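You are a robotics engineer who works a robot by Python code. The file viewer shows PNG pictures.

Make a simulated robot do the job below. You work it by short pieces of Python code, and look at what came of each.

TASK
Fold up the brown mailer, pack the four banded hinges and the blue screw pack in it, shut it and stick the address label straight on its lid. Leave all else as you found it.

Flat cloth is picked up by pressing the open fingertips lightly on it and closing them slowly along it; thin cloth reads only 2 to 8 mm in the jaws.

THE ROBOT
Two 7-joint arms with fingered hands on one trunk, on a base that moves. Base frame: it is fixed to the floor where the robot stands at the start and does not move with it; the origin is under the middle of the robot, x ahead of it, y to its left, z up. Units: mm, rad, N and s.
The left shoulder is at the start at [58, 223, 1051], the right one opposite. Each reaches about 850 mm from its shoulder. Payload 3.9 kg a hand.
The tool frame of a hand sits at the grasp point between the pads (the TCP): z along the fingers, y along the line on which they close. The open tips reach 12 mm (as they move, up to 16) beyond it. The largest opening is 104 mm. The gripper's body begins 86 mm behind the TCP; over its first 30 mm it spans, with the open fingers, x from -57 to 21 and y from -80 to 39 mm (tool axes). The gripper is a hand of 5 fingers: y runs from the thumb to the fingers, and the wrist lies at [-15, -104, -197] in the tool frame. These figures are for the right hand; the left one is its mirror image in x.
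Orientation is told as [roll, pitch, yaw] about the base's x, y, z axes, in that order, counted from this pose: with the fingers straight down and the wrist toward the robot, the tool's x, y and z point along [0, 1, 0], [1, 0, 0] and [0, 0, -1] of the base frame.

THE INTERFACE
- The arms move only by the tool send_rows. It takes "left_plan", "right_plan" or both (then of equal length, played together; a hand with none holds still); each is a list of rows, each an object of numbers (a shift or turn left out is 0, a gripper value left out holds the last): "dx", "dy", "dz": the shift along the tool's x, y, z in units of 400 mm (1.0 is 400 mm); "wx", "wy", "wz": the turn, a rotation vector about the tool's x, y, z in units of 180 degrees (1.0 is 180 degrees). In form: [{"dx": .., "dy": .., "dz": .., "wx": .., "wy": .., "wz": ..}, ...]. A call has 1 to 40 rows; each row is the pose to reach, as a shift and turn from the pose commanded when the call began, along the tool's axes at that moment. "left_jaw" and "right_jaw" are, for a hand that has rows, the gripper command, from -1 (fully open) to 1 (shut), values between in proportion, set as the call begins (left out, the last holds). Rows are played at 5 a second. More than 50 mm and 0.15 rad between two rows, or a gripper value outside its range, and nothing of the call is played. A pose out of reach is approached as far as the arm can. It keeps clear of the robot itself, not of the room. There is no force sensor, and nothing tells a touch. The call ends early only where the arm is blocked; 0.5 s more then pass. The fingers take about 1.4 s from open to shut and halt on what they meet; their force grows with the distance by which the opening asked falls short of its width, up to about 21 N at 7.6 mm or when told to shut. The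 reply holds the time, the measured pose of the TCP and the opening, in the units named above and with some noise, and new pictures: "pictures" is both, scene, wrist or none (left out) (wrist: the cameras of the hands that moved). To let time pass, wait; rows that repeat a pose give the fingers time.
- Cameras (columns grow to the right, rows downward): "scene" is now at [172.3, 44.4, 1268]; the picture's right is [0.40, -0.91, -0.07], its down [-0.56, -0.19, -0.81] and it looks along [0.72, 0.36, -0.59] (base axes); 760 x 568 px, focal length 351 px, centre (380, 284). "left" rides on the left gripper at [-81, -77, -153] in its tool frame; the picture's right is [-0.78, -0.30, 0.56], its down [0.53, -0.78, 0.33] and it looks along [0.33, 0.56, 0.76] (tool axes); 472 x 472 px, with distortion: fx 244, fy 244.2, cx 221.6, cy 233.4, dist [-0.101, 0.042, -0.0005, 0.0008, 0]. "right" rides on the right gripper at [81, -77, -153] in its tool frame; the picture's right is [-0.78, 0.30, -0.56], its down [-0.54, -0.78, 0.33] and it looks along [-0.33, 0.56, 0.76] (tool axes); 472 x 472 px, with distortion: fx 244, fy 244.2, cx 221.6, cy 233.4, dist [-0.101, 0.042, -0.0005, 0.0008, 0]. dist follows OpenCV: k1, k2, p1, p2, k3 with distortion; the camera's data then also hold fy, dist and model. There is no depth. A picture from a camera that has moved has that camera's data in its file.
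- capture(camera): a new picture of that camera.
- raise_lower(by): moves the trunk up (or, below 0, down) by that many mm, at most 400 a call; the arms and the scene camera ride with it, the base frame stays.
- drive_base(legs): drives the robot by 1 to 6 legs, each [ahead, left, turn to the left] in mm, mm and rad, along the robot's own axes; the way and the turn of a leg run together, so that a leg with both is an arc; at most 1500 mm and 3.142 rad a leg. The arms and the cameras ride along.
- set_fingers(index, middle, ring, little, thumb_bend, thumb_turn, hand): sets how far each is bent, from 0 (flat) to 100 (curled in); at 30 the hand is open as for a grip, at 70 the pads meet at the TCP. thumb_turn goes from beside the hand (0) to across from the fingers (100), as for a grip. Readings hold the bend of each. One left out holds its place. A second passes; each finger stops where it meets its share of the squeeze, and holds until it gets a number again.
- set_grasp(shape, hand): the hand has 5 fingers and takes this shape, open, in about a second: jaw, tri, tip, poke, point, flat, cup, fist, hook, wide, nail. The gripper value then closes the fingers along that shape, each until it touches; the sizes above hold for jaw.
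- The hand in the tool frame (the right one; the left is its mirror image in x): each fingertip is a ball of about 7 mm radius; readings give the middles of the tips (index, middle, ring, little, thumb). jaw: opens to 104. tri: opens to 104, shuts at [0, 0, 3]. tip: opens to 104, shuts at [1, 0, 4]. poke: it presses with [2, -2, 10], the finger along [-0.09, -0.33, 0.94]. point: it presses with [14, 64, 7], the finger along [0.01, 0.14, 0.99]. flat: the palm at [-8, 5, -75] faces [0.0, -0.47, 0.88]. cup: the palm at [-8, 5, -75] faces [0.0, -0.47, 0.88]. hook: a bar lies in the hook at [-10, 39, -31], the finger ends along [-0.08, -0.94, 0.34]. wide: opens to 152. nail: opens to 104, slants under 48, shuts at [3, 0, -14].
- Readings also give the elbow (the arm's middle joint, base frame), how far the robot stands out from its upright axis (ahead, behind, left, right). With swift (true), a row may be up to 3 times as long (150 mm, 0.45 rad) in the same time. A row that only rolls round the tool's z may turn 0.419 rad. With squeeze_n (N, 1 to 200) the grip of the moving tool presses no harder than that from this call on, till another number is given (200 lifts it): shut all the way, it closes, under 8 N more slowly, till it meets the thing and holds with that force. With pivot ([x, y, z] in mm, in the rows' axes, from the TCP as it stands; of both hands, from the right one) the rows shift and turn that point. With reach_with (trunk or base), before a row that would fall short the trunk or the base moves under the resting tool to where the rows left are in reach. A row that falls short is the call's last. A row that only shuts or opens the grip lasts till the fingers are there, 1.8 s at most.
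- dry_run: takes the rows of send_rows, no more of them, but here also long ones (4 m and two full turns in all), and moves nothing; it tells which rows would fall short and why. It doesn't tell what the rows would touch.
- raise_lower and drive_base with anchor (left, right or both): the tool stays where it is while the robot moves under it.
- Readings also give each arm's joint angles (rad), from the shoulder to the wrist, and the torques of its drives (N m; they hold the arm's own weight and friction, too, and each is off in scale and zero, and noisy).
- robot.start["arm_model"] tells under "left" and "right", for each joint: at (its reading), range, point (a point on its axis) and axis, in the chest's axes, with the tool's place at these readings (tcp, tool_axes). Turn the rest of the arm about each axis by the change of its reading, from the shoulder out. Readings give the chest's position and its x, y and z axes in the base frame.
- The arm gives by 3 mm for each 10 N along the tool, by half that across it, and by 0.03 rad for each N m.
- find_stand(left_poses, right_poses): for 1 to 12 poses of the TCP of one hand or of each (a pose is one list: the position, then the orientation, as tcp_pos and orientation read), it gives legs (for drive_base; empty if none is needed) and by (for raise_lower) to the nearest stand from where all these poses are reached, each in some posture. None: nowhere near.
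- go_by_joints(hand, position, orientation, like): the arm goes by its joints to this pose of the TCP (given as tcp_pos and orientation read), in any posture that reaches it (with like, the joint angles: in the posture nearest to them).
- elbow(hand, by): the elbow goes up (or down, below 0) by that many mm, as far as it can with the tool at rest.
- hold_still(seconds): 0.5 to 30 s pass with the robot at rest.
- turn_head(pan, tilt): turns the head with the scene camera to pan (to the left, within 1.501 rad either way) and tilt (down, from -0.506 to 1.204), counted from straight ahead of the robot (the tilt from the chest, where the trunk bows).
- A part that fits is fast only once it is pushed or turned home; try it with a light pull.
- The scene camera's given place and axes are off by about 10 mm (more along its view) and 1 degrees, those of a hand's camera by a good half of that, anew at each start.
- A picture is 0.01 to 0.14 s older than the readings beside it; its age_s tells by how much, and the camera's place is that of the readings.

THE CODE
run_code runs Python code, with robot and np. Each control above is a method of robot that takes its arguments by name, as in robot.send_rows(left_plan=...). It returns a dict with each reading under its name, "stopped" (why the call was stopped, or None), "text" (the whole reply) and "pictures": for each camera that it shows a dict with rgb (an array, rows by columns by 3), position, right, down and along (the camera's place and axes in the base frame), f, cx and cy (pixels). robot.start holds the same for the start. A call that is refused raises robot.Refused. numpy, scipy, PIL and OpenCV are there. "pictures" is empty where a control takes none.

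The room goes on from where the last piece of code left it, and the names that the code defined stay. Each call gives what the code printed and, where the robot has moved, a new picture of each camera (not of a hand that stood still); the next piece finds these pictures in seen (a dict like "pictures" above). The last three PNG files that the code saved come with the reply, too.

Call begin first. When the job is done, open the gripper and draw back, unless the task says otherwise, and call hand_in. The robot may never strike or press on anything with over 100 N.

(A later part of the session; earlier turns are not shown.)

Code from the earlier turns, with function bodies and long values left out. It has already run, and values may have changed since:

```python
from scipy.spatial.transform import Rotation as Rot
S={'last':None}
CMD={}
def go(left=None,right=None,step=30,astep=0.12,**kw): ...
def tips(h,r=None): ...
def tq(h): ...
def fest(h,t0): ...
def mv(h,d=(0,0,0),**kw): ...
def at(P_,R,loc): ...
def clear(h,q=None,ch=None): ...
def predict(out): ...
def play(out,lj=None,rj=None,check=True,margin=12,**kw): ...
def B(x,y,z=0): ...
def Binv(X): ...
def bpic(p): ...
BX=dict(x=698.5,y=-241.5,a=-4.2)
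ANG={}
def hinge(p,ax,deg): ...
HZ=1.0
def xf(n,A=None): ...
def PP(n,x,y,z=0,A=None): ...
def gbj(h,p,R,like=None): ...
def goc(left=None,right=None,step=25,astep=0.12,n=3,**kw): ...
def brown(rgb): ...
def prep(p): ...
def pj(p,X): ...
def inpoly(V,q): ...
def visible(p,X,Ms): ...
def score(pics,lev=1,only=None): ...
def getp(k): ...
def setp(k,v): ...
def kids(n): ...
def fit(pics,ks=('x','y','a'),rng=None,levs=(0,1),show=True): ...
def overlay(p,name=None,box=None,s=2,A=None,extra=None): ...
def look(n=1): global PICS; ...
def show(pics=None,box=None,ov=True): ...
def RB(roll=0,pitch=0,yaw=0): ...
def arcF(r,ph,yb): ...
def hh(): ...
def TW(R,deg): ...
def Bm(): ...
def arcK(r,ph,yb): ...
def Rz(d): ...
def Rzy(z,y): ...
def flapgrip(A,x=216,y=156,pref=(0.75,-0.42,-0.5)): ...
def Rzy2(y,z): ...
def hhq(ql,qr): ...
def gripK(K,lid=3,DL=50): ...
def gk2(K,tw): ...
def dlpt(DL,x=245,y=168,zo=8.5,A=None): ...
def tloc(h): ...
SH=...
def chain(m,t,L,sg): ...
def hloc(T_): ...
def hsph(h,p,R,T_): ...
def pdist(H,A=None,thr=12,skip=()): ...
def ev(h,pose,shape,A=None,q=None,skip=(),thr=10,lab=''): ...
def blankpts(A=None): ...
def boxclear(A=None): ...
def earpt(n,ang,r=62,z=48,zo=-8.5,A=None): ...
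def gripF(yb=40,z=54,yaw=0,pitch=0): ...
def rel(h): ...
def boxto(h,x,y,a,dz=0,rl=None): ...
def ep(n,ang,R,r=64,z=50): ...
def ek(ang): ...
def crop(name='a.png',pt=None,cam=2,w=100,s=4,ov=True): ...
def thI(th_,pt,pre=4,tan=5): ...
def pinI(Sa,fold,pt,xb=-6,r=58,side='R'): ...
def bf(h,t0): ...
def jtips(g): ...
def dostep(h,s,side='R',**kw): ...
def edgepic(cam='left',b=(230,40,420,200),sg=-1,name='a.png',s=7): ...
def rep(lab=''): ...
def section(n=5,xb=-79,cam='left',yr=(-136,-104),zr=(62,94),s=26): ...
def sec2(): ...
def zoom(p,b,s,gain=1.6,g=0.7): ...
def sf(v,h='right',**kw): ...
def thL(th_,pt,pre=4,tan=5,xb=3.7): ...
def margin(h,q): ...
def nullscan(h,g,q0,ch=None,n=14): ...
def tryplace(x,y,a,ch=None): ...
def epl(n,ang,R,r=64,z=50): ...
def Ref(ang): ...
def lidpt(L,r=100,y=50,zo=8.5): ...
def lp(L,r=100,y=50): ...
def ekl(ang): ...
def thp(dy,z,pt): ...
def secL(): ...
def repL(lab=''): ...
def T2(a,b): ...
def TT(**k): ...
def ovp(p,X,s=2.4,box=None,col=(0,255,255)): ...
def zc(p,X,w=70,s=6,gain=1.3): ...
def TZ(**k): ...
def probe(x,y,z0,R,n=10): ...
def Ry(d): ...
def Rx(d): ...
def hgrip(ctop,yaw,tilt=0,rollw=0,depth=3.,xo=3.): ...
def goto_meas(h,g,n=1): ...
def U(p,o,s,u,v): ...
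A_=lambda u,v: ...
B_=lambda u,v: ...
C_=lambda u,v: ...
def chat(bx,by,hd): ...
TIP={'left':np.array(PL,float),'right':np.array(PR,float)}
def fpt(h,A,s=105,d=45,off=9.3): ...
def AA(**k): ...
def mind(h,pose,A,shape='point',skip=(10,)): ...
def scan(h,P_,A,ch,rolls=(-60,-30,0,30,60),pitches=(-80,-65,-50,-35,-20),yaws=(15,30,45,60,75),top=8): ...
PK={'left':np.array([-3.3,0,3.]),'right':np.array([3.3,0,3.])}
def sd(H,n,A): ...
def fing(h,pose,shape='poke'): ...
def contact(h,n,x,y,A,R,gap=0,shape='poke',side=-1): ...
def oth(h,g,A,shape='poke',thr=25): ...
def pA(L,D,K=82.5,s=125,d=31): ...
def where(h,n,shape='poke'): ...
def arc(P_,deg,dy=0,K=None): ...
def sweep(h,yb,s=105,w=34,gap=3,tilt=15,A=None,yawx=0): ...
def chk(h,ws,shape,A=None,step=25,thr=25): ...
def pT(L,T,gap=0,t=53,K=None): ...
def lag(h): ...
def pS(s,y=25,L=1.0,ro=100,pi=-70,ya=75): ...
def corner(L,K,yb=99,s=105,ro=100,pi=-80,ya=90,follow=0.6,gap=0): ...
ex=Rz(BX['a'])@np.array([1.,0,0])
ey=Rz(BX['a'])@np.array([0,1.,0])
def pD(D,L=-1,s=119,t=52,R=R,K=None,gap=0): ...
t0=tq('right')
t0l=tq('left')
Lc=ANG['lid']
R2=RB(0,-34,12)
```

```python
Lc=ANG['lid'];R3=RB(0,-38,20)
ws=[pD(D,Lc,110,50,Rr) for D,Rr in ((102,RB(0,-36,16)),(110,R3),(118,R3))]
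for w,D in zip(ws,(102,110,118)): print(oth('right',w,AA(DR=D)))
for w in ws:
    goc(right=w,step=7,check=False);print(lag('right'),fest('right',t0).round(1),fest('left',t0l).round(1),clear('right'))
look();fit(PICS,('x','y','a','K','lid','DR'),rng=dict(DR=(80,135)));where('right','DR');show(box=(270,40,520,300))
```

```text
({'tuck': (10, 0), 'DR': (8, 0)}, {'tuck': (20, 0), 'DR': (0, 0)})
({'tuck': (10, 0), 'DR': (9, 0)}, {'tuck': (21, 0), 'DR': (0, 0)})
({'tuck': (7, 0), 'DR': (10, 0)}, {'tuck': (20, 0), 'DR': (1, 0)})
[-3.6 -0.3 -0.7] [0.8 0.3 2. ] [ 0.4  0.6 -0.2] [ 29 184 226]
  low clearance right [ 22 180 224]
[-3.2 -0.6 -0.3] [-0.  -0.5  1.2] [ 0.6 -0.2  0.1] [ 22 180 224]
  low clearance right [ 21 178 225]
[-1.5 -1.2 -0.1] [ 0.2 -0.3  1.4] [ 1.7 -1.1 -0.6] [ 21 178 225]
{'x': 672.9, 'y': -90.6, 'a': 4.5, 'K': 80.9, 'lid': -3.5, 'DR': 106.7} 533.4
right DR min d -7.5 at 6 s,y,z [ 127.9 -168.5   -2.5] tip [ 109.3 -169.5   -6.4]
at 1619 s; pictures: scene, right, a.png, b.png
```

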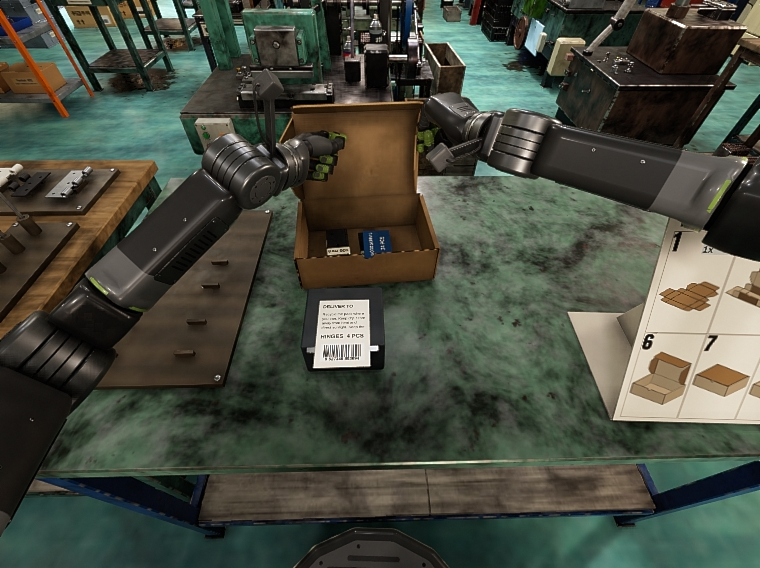

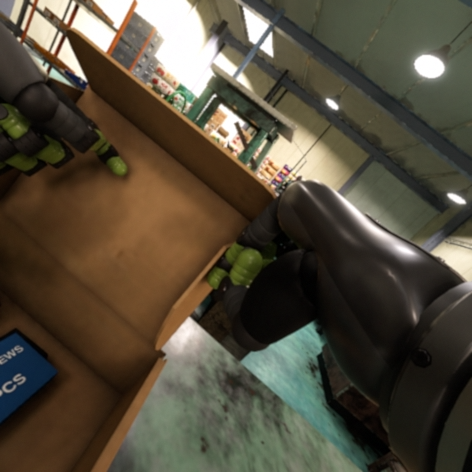

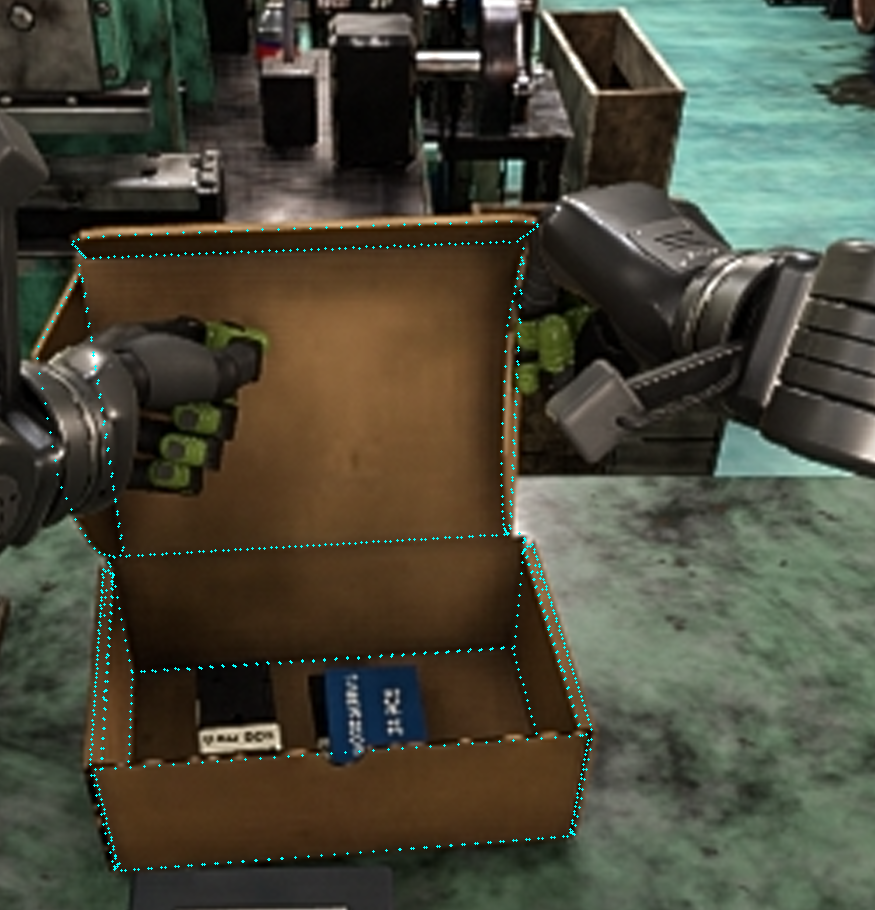

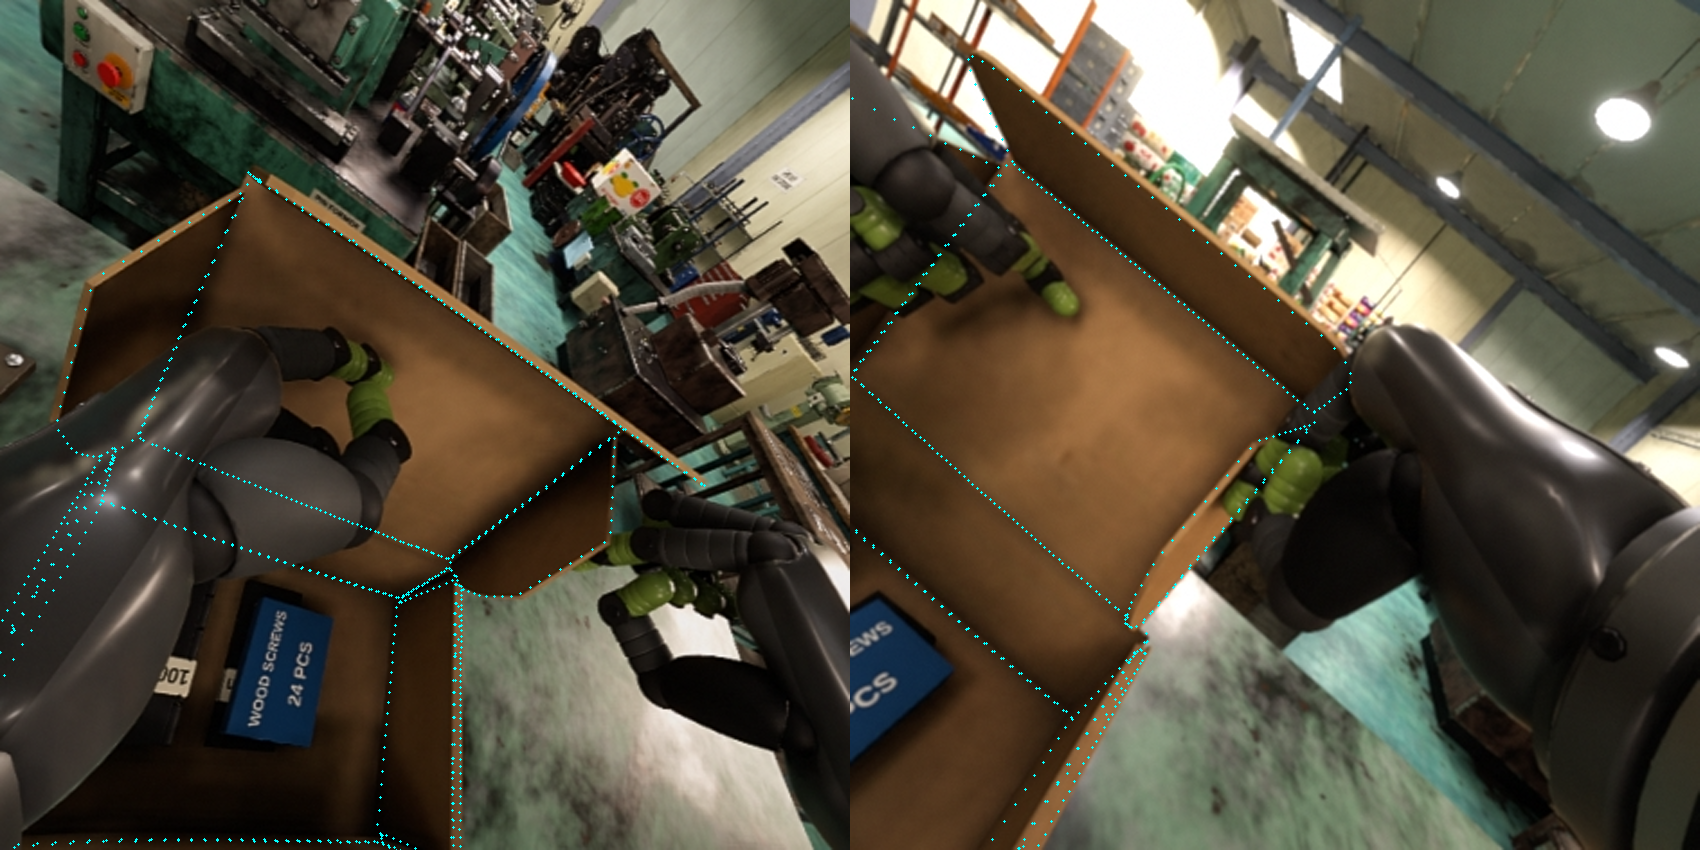

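```python
print(tips('right').round(1)[0], at(np.zeros(3),np.eye(3),PK['right']))
goc(right=[pD(D,Lc,112,50,Rr) for D,Rr in ((102,RB(0,-36,16)),(85,RB(0,-32,12)),(65,RB(0,-30,12)),(50,RB(0,-30,12)))],step=10,check=False)
g=CMD['left'];go(left=[(g[0]-ex*20,g[1]),(g[0]-ex*85,g[1]),(g[0]-ex*85+ey*130,g[1])],step=20)
look(2);fit(PICS,('x','y','a','K','lid','DR','DL','tuck'),rng=dict(DR=(50,100)));where('right','DR');show(box=(250,40,520,300));print(clear('right'))
```

```text
[ 739.2 -192.7  993.7] (array([-3.3,  0. , -3. ]), array([[1., 0., 0.],
       [0., 1., 0.],
       [0., 0., 1.]]))
{'x': 673.1, 'y': -90.2, 'a': 4.7, 'K': 80.7, 'lid': -6.3, 'DR': 67.4, 'DL': 76.2, 'tuck': 70.6} 601.6
right DR min d 11.6 at 2 s,y,z [ 144.8 -157.9  -21.6] tip [ 111.2 -159.1  -25.6]
[ 51 215 229]
at 1626 s; pictures: scene, right, left, a.png, b.png
```

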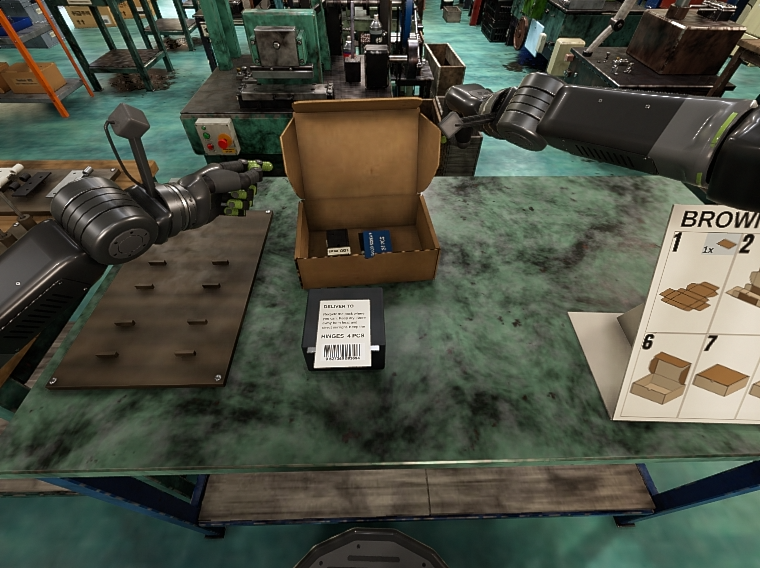

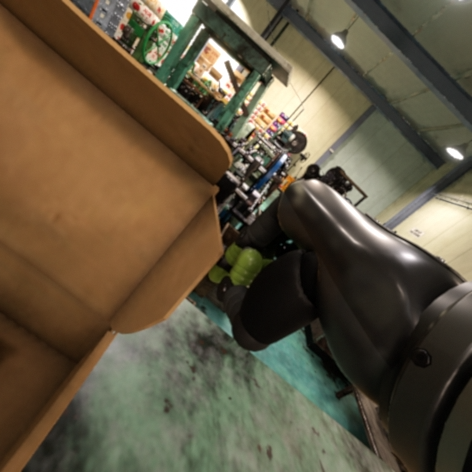

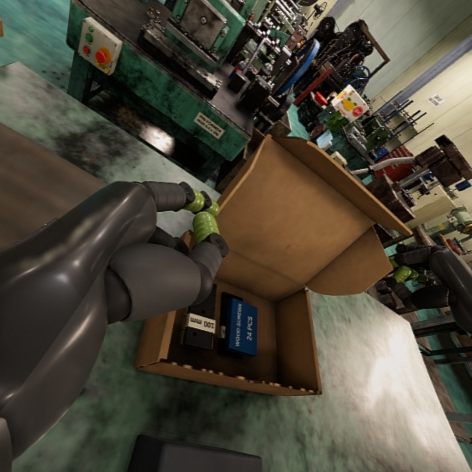

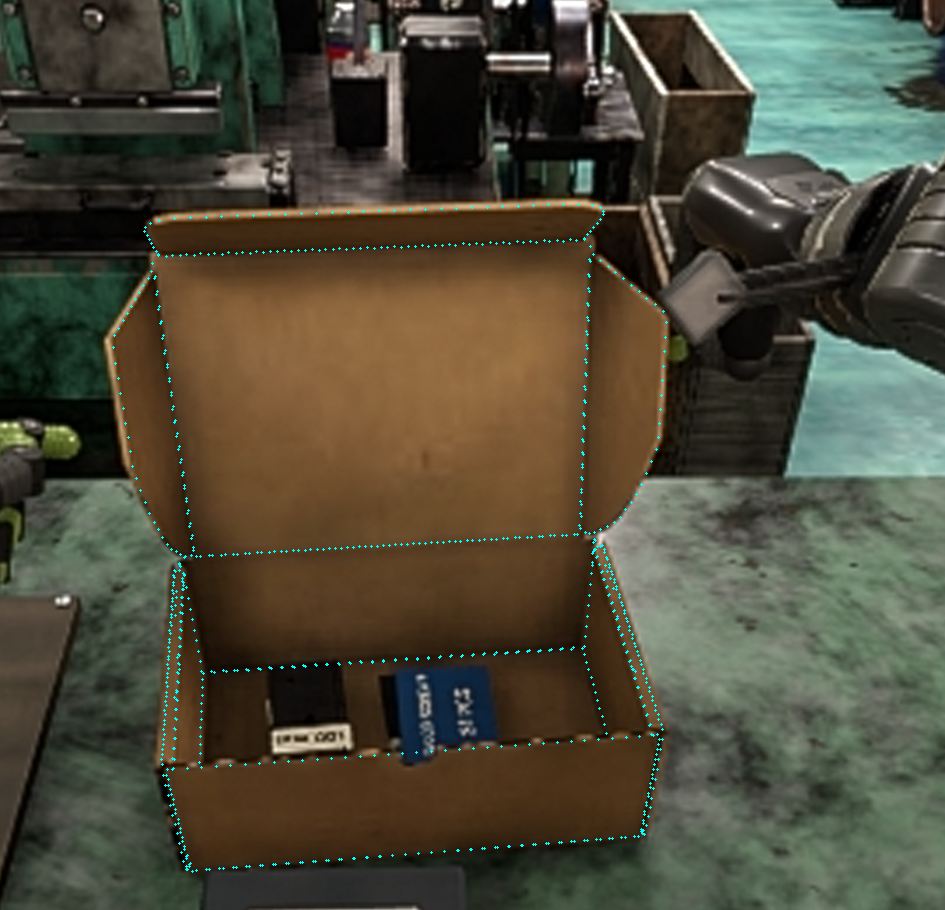

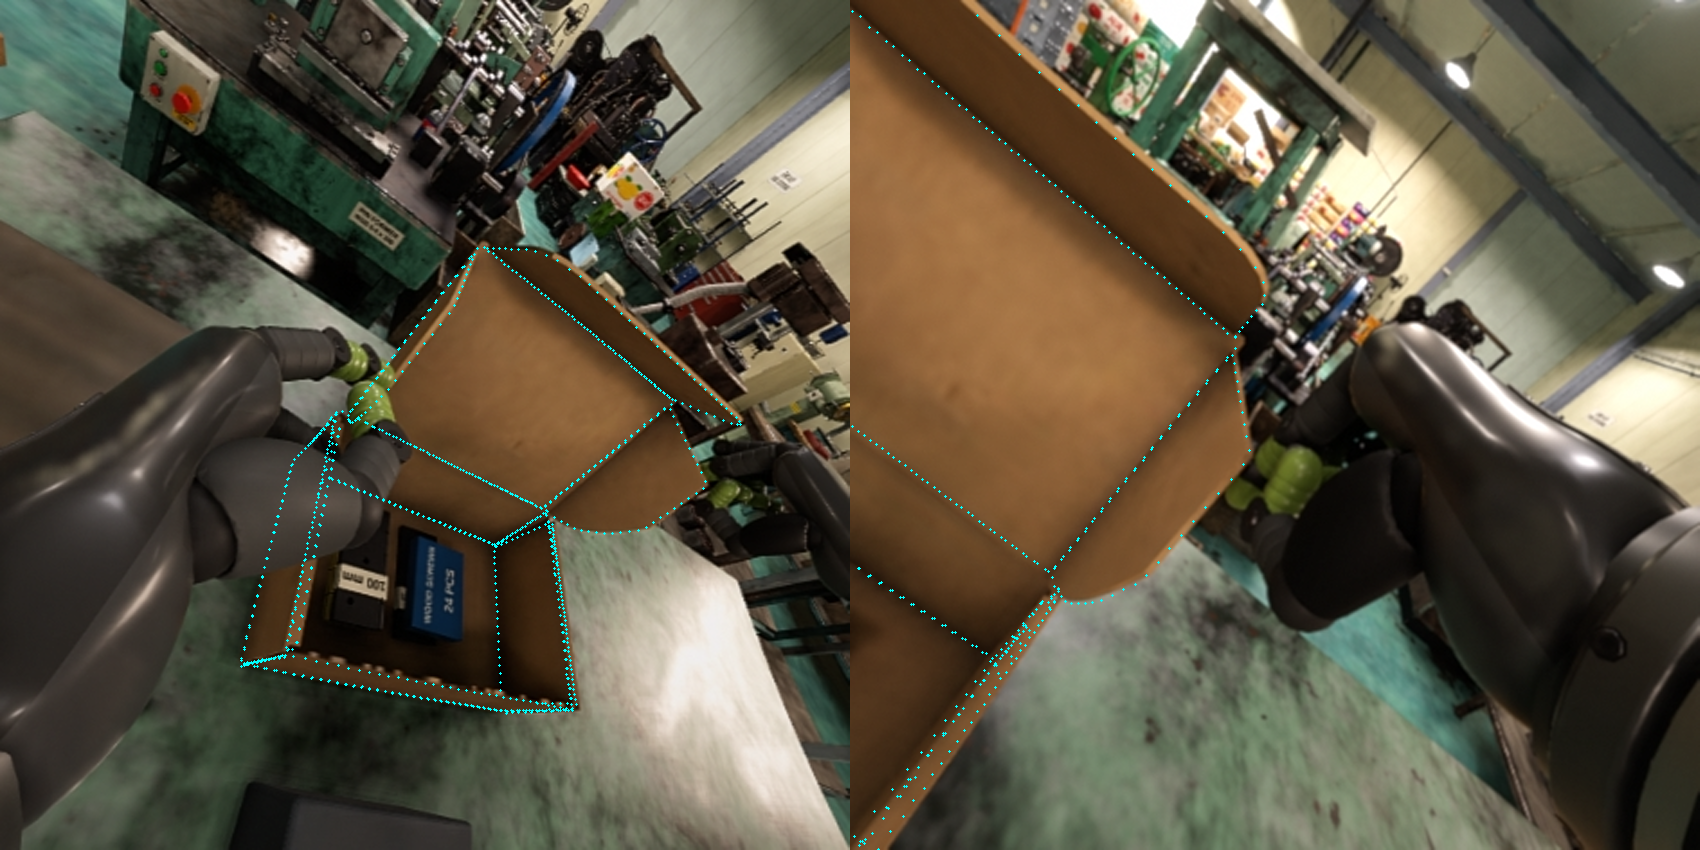

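```python
ex=Rz(BX['a'])@np.array([1.,0,0]);ey=Rz(BX['a'])@np.array([0,1.,0])
def Dreq(h,g,shape,n,A):
    H=hsph(h,*g,SH[shape]) if isinstance(shape,str) else hsph(h,*g,shape)
    for D in np.arange(140,40,-1.):
        d=sd(H,n,dict(A,**{n:D}))
        if d.min()<0:
            i=d.argmin();M=np.linalg.inv(xf(n,dict(A,**{n:D})));Q=M[:3,:3]@H[i,:3]+M[:3,3]
            return D,int(H[i,4]),round(Q[0]-159.5),round(abs(Q[1])-114)
path=[(-6,81),(2,84),(10,86),(20,88),(30,89),(40,89),(47,89)]
for fol in (0.3,0.5):
  q=None
  for L,K in path:
    g=corner(L,K,ro=110,pi=-75,follow=fol);A=AA(lid=L,K=K);d=Dreq('left',g,'point','DL',A)
    q=ev('left',g,'point',dict(A,DL=d[0]+1),q=q,thr=14,lab=f'{fol} L{L} {d}')
print()
q=None
for L,K in path:
    A=AA(lid=L,K=K,DR=97,DL=95);g,off=contact('right','DR',159.5+108,-114-45,A,RB(0,-34,45)@Rz(60))
    q=ev('right',g,'poke',A,q=q,thr=14,lab=f'L{L} {off}')
```

```text
0.3 L-6 (np.float64(93.0), 14, 121, 22) left [732.  12. 989.] e0.000 [ 1.3  0.6 -0.8  1.1  1.6 -0.9  1.2] [561 203 115] {'lid': (0, 0), 'DL': (0, 0)}
0.3 L2 (np.float64(93.0), 14, 125, 19) left [708.  10. 990.] e0.000 [ 1.2  0.7 -0.8  1.3  1.5 -0.8  1.2] [549 184 111] {'lid': (0, 0), 'DL': (0, 14)}
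0.3 L10 (np.float64(93.0), 14, 128, 17) left [686.   8. 989.] e0.000 [ 1.2  0.7 -0.8  1.4  1.5 -0.7  1.3] [540 167 107] {'lid': (1, 10), 'DL': (0, 14)}
0.3 L20 (np.float64(95.0), 14, 132, 13) left [662.   6. 982.] e0.000 [ 1.1  0.8 -0.8  1.6  1.4 -0.6  1.4] [530 145 102] {'lid': (1, 10), 'DL': (0, 14)}
0.3 L30 (np.float64(97.0), 14, 135, 9) left [641.   4. 972.] e0.000 [ 1.   0.8 -0.8  1.7  1.3 -0.6  1.4] [524 125  97] {'lid': (1, 10), 'DL': (0, 14)}
0.3 L40 (np.float64(103.0), 14, 137, 4) left [625.   3. 960.] e0.000 [ 1.   0.9 -0.8  1.7  1.2 -0.5  1.4] [520 107  92] {'lid': (1, 10), 'tuck': (10, 4), 'DL': (0, 14)}
0.3 L47 (np.float64(140.0), 14, 138, -3) left [615.   2. 950.] e0.000 [ 0.9  0.9 -0.8  1.8  1.2 -0.4  1.5] [518  95  89] {'lid': (0, 14), 'tuck': (7, 4), 'DL': (0, 14)}
0.5 L-6 (np.float64(93.0), 14, 123, 21) left [733.  12. 992.] e0.001 [ 1.3  0.6 -0.8  1.1  1.6 -0.9  1.2] [561 206 120] {'lid': (0, 0), 'DL': (0, 14)}
0.5 L2 (np.float64(93.0), 14, 125, 19) left [708.  10. 991.] e0.000 [ 1.2  0.6 -0.8  1.3  1.5 -0.8  1.3] [549 185 111] {'lid': (0, 0), 'DL': (0, 14)}
0.5 L10 (np.float64(93.0), 14, 128, 17) left [686.   8. 987.] e0.000 [ 1.2  0.7 -0.8  1.4  1.5 -0.7  1.3] [540 166 104] {'lid': (1, 10), 'DL': (0, 14)}
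0.5 L20 (np.float64(94.0), 14, 130, 15) left [662.   6. 978.] e0.000 [ 1.1  0.8 -0.8  1.6  1.4 -0.6  1.3] [531 142  94] {'lid': (1, 10), 'DL': (0, 14)}
0.5 L30 (np.float64(95.0), 14, 133, 12) left [642.   4. 966.] e0.000 [ 1.   0.8 -0.8  1.7  1.3 -0.5  1.3] [525 120  86] {'lid': (1, 10), 'DL': (0, 14)}
0.5 L40 (np.float64(96.0), 14, 134, 9) left [627.   3. 951.] e0.000 [ 0.9  0.8 -0.8  1.7  1.2 -0.4  1.3] [522 102  79] {'lid': (1, 10), 'DL': (0, 14)}
0.5 L47 (np.float64(98.0), 14, 136, 7) left [617.   2. 939.] e0.000 [ 0.8  0.8 -0.8  1.8  1.1 -0.3  1.3] [520  90  72] {'lid': (1, 10), 'tuck': (12, 4), 'DL': (0, 14)}

L-6 9.0 right [ 758. -205.  994.] e0.000 [ 1.9  0.4 -1.9  1.2  1.1 -0.6  1.5] [ 44 229 214] {'DR': (1, 10)}
L2 9.0 right [ 733. -207.  989.] e0.000 [ 1.9  0.5 -1.9  1.3  1.  -0.6  1.6] [ 46 217 210] {'DR': (1, 10)}
L10 9.0 right [ 711. -209.  981.] e0.000 [ 1.9  0.5 -1.9  1.4  0.9 -0.6  1.7] [ 47 206 202] {'DR': (1, 10)}
L20 9.0 right [ 689. -211.  967.] e0.000 [ 1.9  0.6 -1.9  1.6  0.8 -0.7  1.8] [ 43 191 188] {'DR': (1, 10)}
L30 9.0 right [ 672. -212.  951.] e0.000 [ 1.9  0.6 -1.9  1.6  0.7 -0.7  1.8] [ 39 177 172] {'DR': (1, 10)}
L40 9.0 right [ 661. -213.  933.] e0.000 [ 1.8  0.7 -1.9  1.7  0.6 -0.7  1.9] [ 36 165 154] {'tuck': (9, 4), 'DR': (1, 10)}
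L47 9.0 right [ 655. -214.  920.] e0.001 [ 1.8  0.7 -1.9  1.7  0.6 -0.7  1.9] [ 33 156 142] {'tuck': (5, 4), 'DR': (1, 10)}
at 1626 s; pictures: none, as the robot has not moved
```

```python
print(SH['point'],SH['poke'])
print({k:v for k,v in S['last'].items() if 'left' in k and k!='text'})
g=corner(-6,81,ro=110,pi=-75,follow=0.5);H=hsph('left',*g,SH['point']);M=np.linalg.inv(xf('lid',AA(lid=-6,K=81)));Q=H[:,:3]@M[:3,:3].T+M[:3,3]-[159.5,0,HZ]
print(np.c_[Q,H[:,3:]].round())
```

```text
[[ 14.   62.3  -0.3]
 [ -9.9  -6.4 -58.3]
 [-24.8  -9.8 -61.6]
 [-36.8 -10.5 -66.5]
 [ 18.4  31.2 -26.9]] [[  3.3  -0.    3. ]
 [ -8.8  -3.9 -47.3]
 [-25.   -6.2 -55.6]
 [-37.3  -9.  -62.2]
 [  6.5  -3.1 -41.2]]
{'left_tcp_pos': [425.8, 452.7, 993.6], 'left_orientation': [-1.214, 0.166, 1.165], 'left_width': 0.0, 'left_shape': 'point', 'left_bend': [28.0, 100.0, 100.0, 100.0, 99.0, 87.0], 'left_fingertips': [[-13.7, 63.9, -0.6], [10.2, -7.0, -56.6], [25.1, -9.3, -62.5], [37.0, -10.4, -67.5], [-18.1, 31.0, -26.7]], 'left_joint angles': [0.956, 0.911, -0.709, 1.939, 0.831, -0.805, 1.904], 'left_joint torques': [12.61, 5.6, 6.89, 2.37, -0.42, 1.08, 0.06], 'left_elbow': [-73.1, 444.2, 965.5], "left joints allow a turn about the tool's z of": [6.283, -2.094], 'trunk travel left (down, up)': [-214.0, 177.0]}
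[[125. 163.  32.  11.   0.]
 [121. 155.  21.  10.   0.]
 [118. 147.  10.  10.   0.]
 [114. 140.  -0.   9.   0.]
 [112. 132.  -3.   9.   0.]
 [110. 125.  -6.   8.   0.]
 [108. 118.  -9.   8.   0.]
 [107. 112.  -9.   8.   0.]
 [106. 105.  -9.   7.   0.]
 [105.  99.  -9.   7.  10.]
 [107. 167.  34.  11.   1.]
 [105. 154.  38.  10.   1.]
 [103. 141.  43.  10.   1.]
 [100. 129.  47.   9.   1.]
 [103. 131.  54.   9.   1.]
 [105. 134.  62.   8.   1.]
 [108. 137.  69.   8.   1.]
 [109. 143.  68.   8.   1.]
 [110. 149.  67.   7.   1.]
 [112. 155.  65.   7.  11.]
 [ 91. 172.  40.  11.   2.]
 [ 89. 160.  45.  10.   2.]
 [ 88. 147.  50.  10.   2.]
 [ 86. 134.  55.   9.   2.]
 [ 89. 137.  62.   9.   2.]
 [ 92. 140.  69.   8.   2.]
 [ 94. 143.  76.   8.   2.]
 [ 96. 149.  75.   8.   2.]
 [ 98. 155.  73.   7.   2.]
 [ 99. 162.  72.   7.  12.]
 [ 77. 181.  50.  11.   3.]
 [ 76. 170.  53.  10.   3.]
 [ 75. 159.  55.  10.   3.]
 [ 74. 148.  58.   9.   3.]
 [ 77. 149.  64.   9.   3.]
 [ 80. 151.  70.   8.   3.]
 [ 83. 152.  77.   8.   3.]
 [ 85. 158.  76.   8.   3.]
 [ 87. 164.  76.   7.   3.]
 [ 89. 169.  76.   7.  13.]
 [138. 182.  85.  18.   4.]
 [135. 169.  79.  16.   4.]
 [133. 155.  74.  14.   4.]
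 [130. 141.  69.  12.   4.]
 [129. 135.  61.  11.   4.]
 [127. 130.  53.  10.   4.]
 [125. 124.  44.   9.   4.]
 [124. 123.  37.   8.   4.]
 [123. 122.  29.   8.   4.]
 [123. 121.  21.   7.  14.]
 [125. 175.  39.  17.   5.]
 [132. 188.  64.  20.   5.]
 [138. 201.  88.  22.   5.]
 [105. 180.  44.  17.   5.]
 [114. 192.  68.  20.   5.]
 [123. 205.  92.  22.   5.]
 [ 84. 185.  49.  17.   5.]
 [ 95. 197.  72.  20.   5.]
 [107. 209.  95.  22.   5.]
 [134. 220. 111.  36.   6.]
 [148. 251. 139.  43.   6.]
 [162. 282. 166.  50.   6.]
 [238. 225. 118.  22.   7.]
 [205. 223. 117.  10.   7.]]
at 1626 s; pictures: none, as the robot has not moved
```

```python
def corner2(L,K,yb=100,s=100,ro=110,pi=-75,ya=86,gap=0,dy=0,rho=None):
    A=AA(lid=L,K=K);rho=np.interp(K+L,[75,90,105,115,136],[-4,6,16,21,24]) if rho is None else rho
    R=Rot.from_rotvec(Rz(BX['a'])@[0,-1.,0]*np.radians(rho)).as_matrix()@RB(0,pi,-ya)@Rz(-ro)
    return at(PP('lid',159.5+s,yb+dy,-9.5-gap,A),R,TIP['left'])
def pR(L,K,D=99,s=108,t=45,pit=-34,gap=0):
    A=AA(lid=L,K=K,DR=D);return contact('right','DR',159.5+s,-114-t,A,RB(0,pit,45)@Rz(60),gap=gap)[0]
q=None
for L,K in path:
    g=corner2(L,K);A=AA(lid=L,K=K);d=Dreq('left',g,'point','DL',A)
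    q=ev('left',g,'point',dict(A,DL=d[0]+1),q=q,thr=14,lab=f'L{L} {d}')
L0,K0=ANG['lid'],ANG['K']
wsL=[corner2(L0,K0,gap=14,dy=70),corner2(L0,K0,gap=14,dy=25)]
chk('left',wsL,'point')
for dy in (25,18,12,6,0): 
    g=corner2(L0,K0,gap=5,dy=dy);print(dy,Dreq('left',g,'point','DL',ANG),oth('left',g,ANG,'point'))
gr=pR(L0,K0,67,gap=12);print(gr[0],CMD['right'][0]);chk('right',[(CMD['right'][0]-ey*25,None),gr],'poke')
```

```text
L-6 (np.float64(140.0), 0, 102, -5) left [732.   8. 983.] e0.000 [ 1.3  0.6 -0.8  1.2  1.4 -0.8  1.3] [555 189 109] {'lid': (0, 0), 'DL': (0, 0)}
L2 (np.float64(140.0), 0, 102, -5) left [708.   6. 980.] e0.000 [ 1.2  0.7 -0.8  1.4  1.4 -0.7  1.4] [544 166  98] {'lid': (0, 0), 'DL': (0, 0)}
L10 (np.float64(140.0), 0, 102, -5) left [688.   5. 975.] e0.000 [ 1.1  0.7 -0.8  1.5  1.3 -0.6  1.4] [536 145  86] {'lid': (0, 0), 'DL': (0, 0)}
L20 (np.float64(96.0), 14, 122, 19) left [665.   3. 964.] e0.000 [ 1.   0.8 -0.8  1.6  1.1 -0.4  1.4] [529 122  74] {'lid': (0, 0), 'DL': (0, 0)}
L30 (np.float64(97.0), 14, 125, 16) left [647.   1. 954.] e0.000 [ 0.9  0.8 -0.8  1.7  1.  -0.4  1.5] [523 105  67] {'lid': (0, 0), 'DL': (0, 14)}
L40 (np.float64(100.0), 14, 129, 12) left [632.   0. 944.] e0.000 [ 0.8  0.8 -0.7  1.7  0.9 -0.3  1.5] [519  91  61] {'lid': (1, 0), 'DL': (0, 14)}
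L47 (np.float64(104.0), 14, 131, 8) left [622.  -1. 935.] e0.001 [ 0.8  0.8 -0.7  1.8  0.8 -0.3  1.5] [517  82  53] {'lid': (1, 0), 'DL': (0, 14)}
left {'DL': (13, 4), 'lid': (18, 10)} [554 154 107] 0.0 [ 1.3  0.6 -0.8  1.1  1.5 -0.8  1.2]
25 (np.float64(63.0), 4, 118, 72) ({'DL': (11, 4)}, {'lid': (10, 10), 'DL': (10, 10)})
18 (np.float64(70.0), 4, 116, 48) ({'lid': (22, 14), 'DL': (4, 4)}, {'lid': (7, 10), 'DL': (7, 10)})
12 (np.float64(77.0), 4, 116, 45) ({'lid': (18, 14), 'DL': (-1, 4)}, {'lid': (6, 10), 'DL': (6, 0)})
6 (np.float64(85.0), 4, 116, 43) ({'lid': (14, 14), 'DL': (-7, 4)}, {'lid': (5, 0), 'DL': (5, 0)})
0 (np.float64(96.0), 14, 115, 18) ({'lid': (11, 14), 'DL': (-11, 4)}, {'lid': (5, 0), 'DL': (5, 0)})
[ 774.652 -237.377  990.269] [ 777.793 -241.738  995.161]
right {'DR': (7, 4)} [ 44 226 211] 0.002 [ 1.9  0.4 -2.   1.1  1.3 -0.5  1.3]
at 1626 s; pictures: none, as the robot has not moved
```

```python
g1=corner2(L0,K0,gap=14,dy=70)
goc(left=[g1,corner2(L0,K0,gap=10,dy=25)],right=[(CMD['right'][0]-ey*25,None),gr],step=15,check=False)
print(clear('left'),clear('right'),np.round(S['last']['left_joint angles'],1),np.round(S['last']['right_joint angles'],1),lag('left'),lag('right'))
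look(2);fit(PICS,('x','y','a','K','lid','DR','DL','tuck'));where('right','DR');where('left','lid','point');show(box=(220,40,520,300))
```

```text
[579 208 107] [ 43 253 213] [ 1.2  0.6 -0.8  1.2  1.5 -0.8  1.2] [ 1.9  0.4 -2.   1.1  1.3 -0.5  1.3] [-1.1  0.1  1.1] [-1.6 -1.3  1. ]
{'x': 672.3, 'y': -90.8, 'a': 4.3, 'K': 82.1, 'lid': -9.7, 'DR': 67.8, 'DL': 74.1, 'tuck': 72.9} 566.5
right DR min d 11.8 at 13 s,y,z [ 108.  -161.   -20.8] tip [ 108.  -161.   -20.8]
left lid min d 11.6 at 13 s,y,z [101.9 126.9 -16.1] tip [101.9 126.9 -16.1]
at 1632 s; pictures: scene, right, left, a.png, b.png
```

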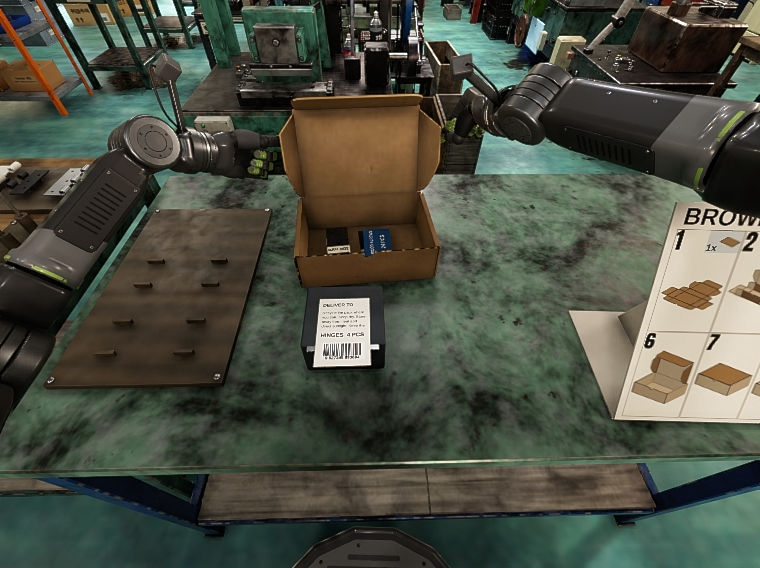

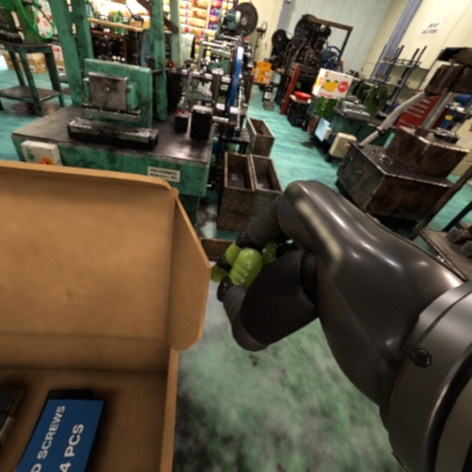

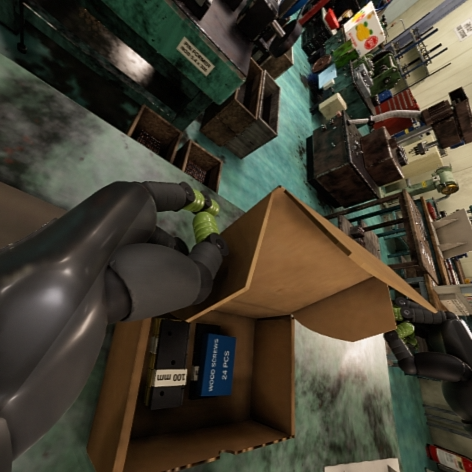

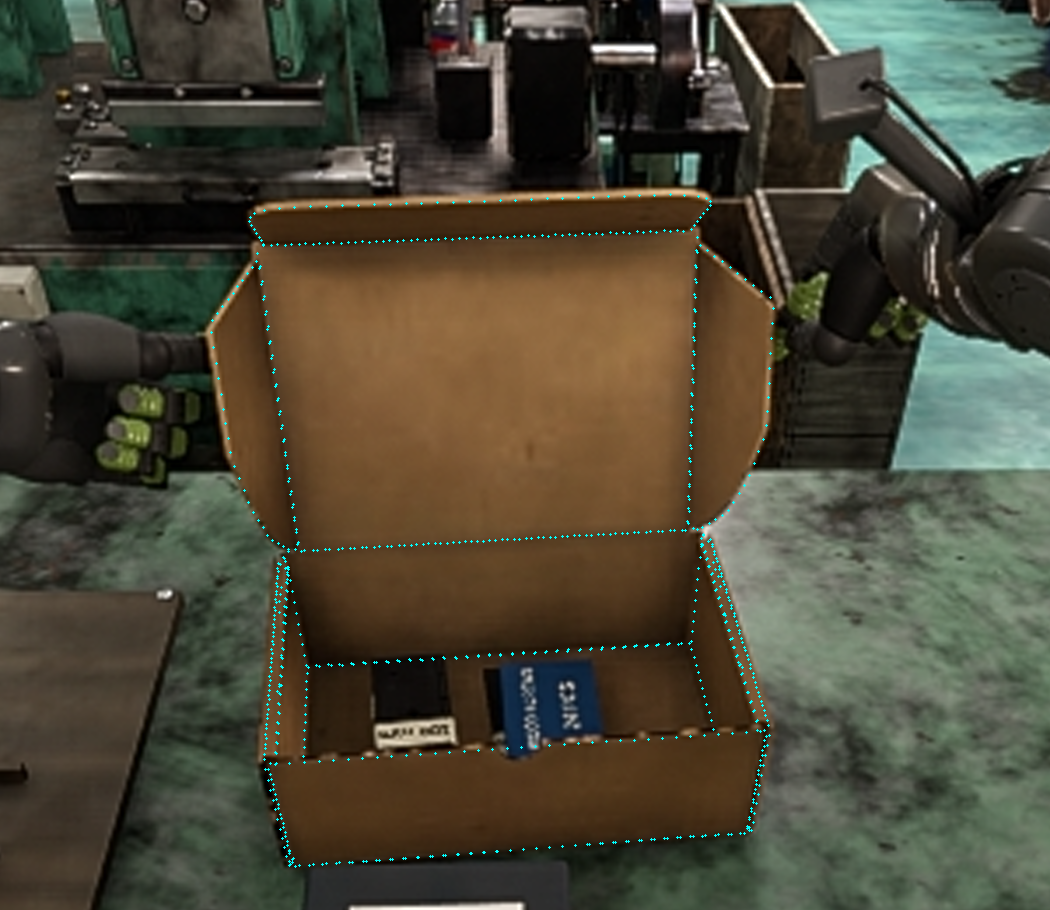

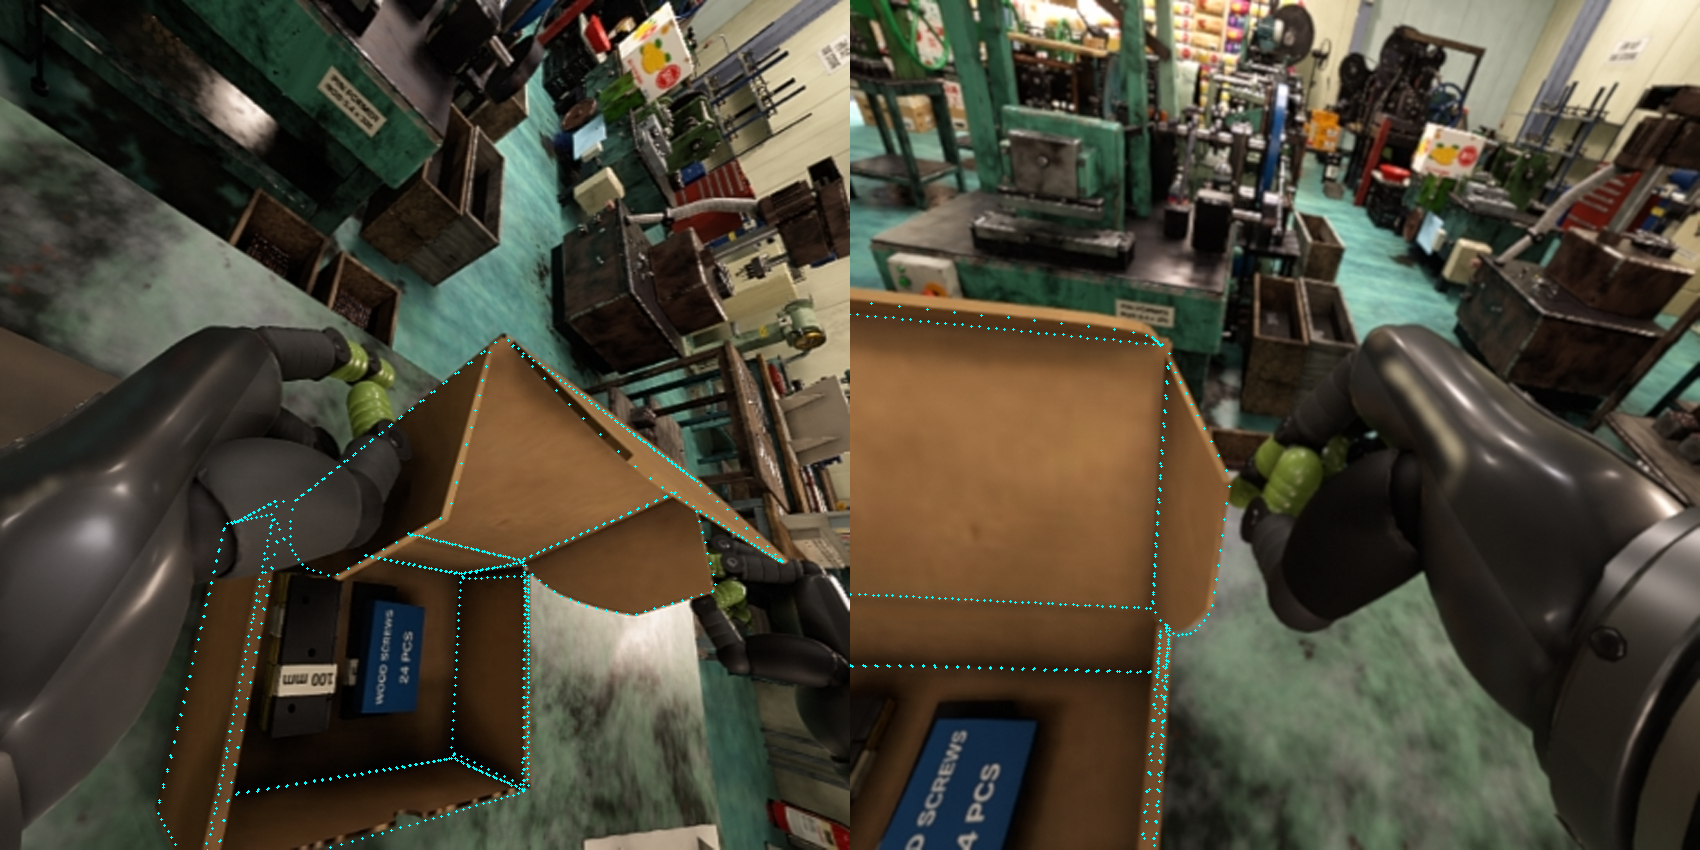

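```python
L0,K0=ANG['lid'],ANG['K'];t0=tq('right');t0l=tq('left')
for dy,gp,D in ((16,6,66),(10,4,77),(5,3,88),(1.5,1,98)):
    go(left=corner2(L0,K0,gap=gp,dy=dy),right=pR(L0,K0,D),step=7,check=False);print(lag('left'),lag('right'),fest('left',t0l).round(1),fest('right',t0).round(1),clear('right'))
def chk2(ks=('x','y','a','K','lid','DR','DL','tuck'),box=(220,40,520,300),rng=None):
    look(2);fit(PICS,ks,rng=rng);where('right','DR');where('left','lid','point');show(box=box)
ANG['DR']=92;ANG['DL']=92;chk2(rng=dict(DR=(75,110),DL=(75,110)))
```

```text
[-0.7  1.3  2.5] [-0.8  0.6 -1.5] [-1.7  2.3  0.6] [ 0.9  0.4 -0.7] [ 47 246 215]
[-2.1  0.6  1.9] [-1.5  0.5 -2. ] [-0.4  1.3  0.2] [ 2.8  0.4 -1.7] [ 50 241 216]
[ 0.6 -0.1  0.6] [-1.3  0.2 -1. ] [-0.7  2.1 -0.4] [ 0.4 -0.5 -0.1] [ 52 235 217]
[-0.4  1.6  0.1] [-0.7 -0.1 -1.4] [-0.8  1.6 -0.4] [ 2.6 -0.2 -1.2] [ 56 229 215]
{'x': 673.6, 'y': -89.9, 'a': 4.3, 'K': 83.4, 'lid': -9.4, 'DR': 95.4, 'DL': 96.3, 'tuck': 73.2} 569.3
right DR min d -1.6 at 13 s,y,z [ 107.7 -155.7   -7.4] tip [ 107.7 -155.7   -7.4]
left lid min d 3.0 at 9 s,y,z [101.6 115.6 -12.6] tip [ 99.7 103.  -13.4]
at 1636 s; pictures: scene, right, left, a.png, b.png
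```

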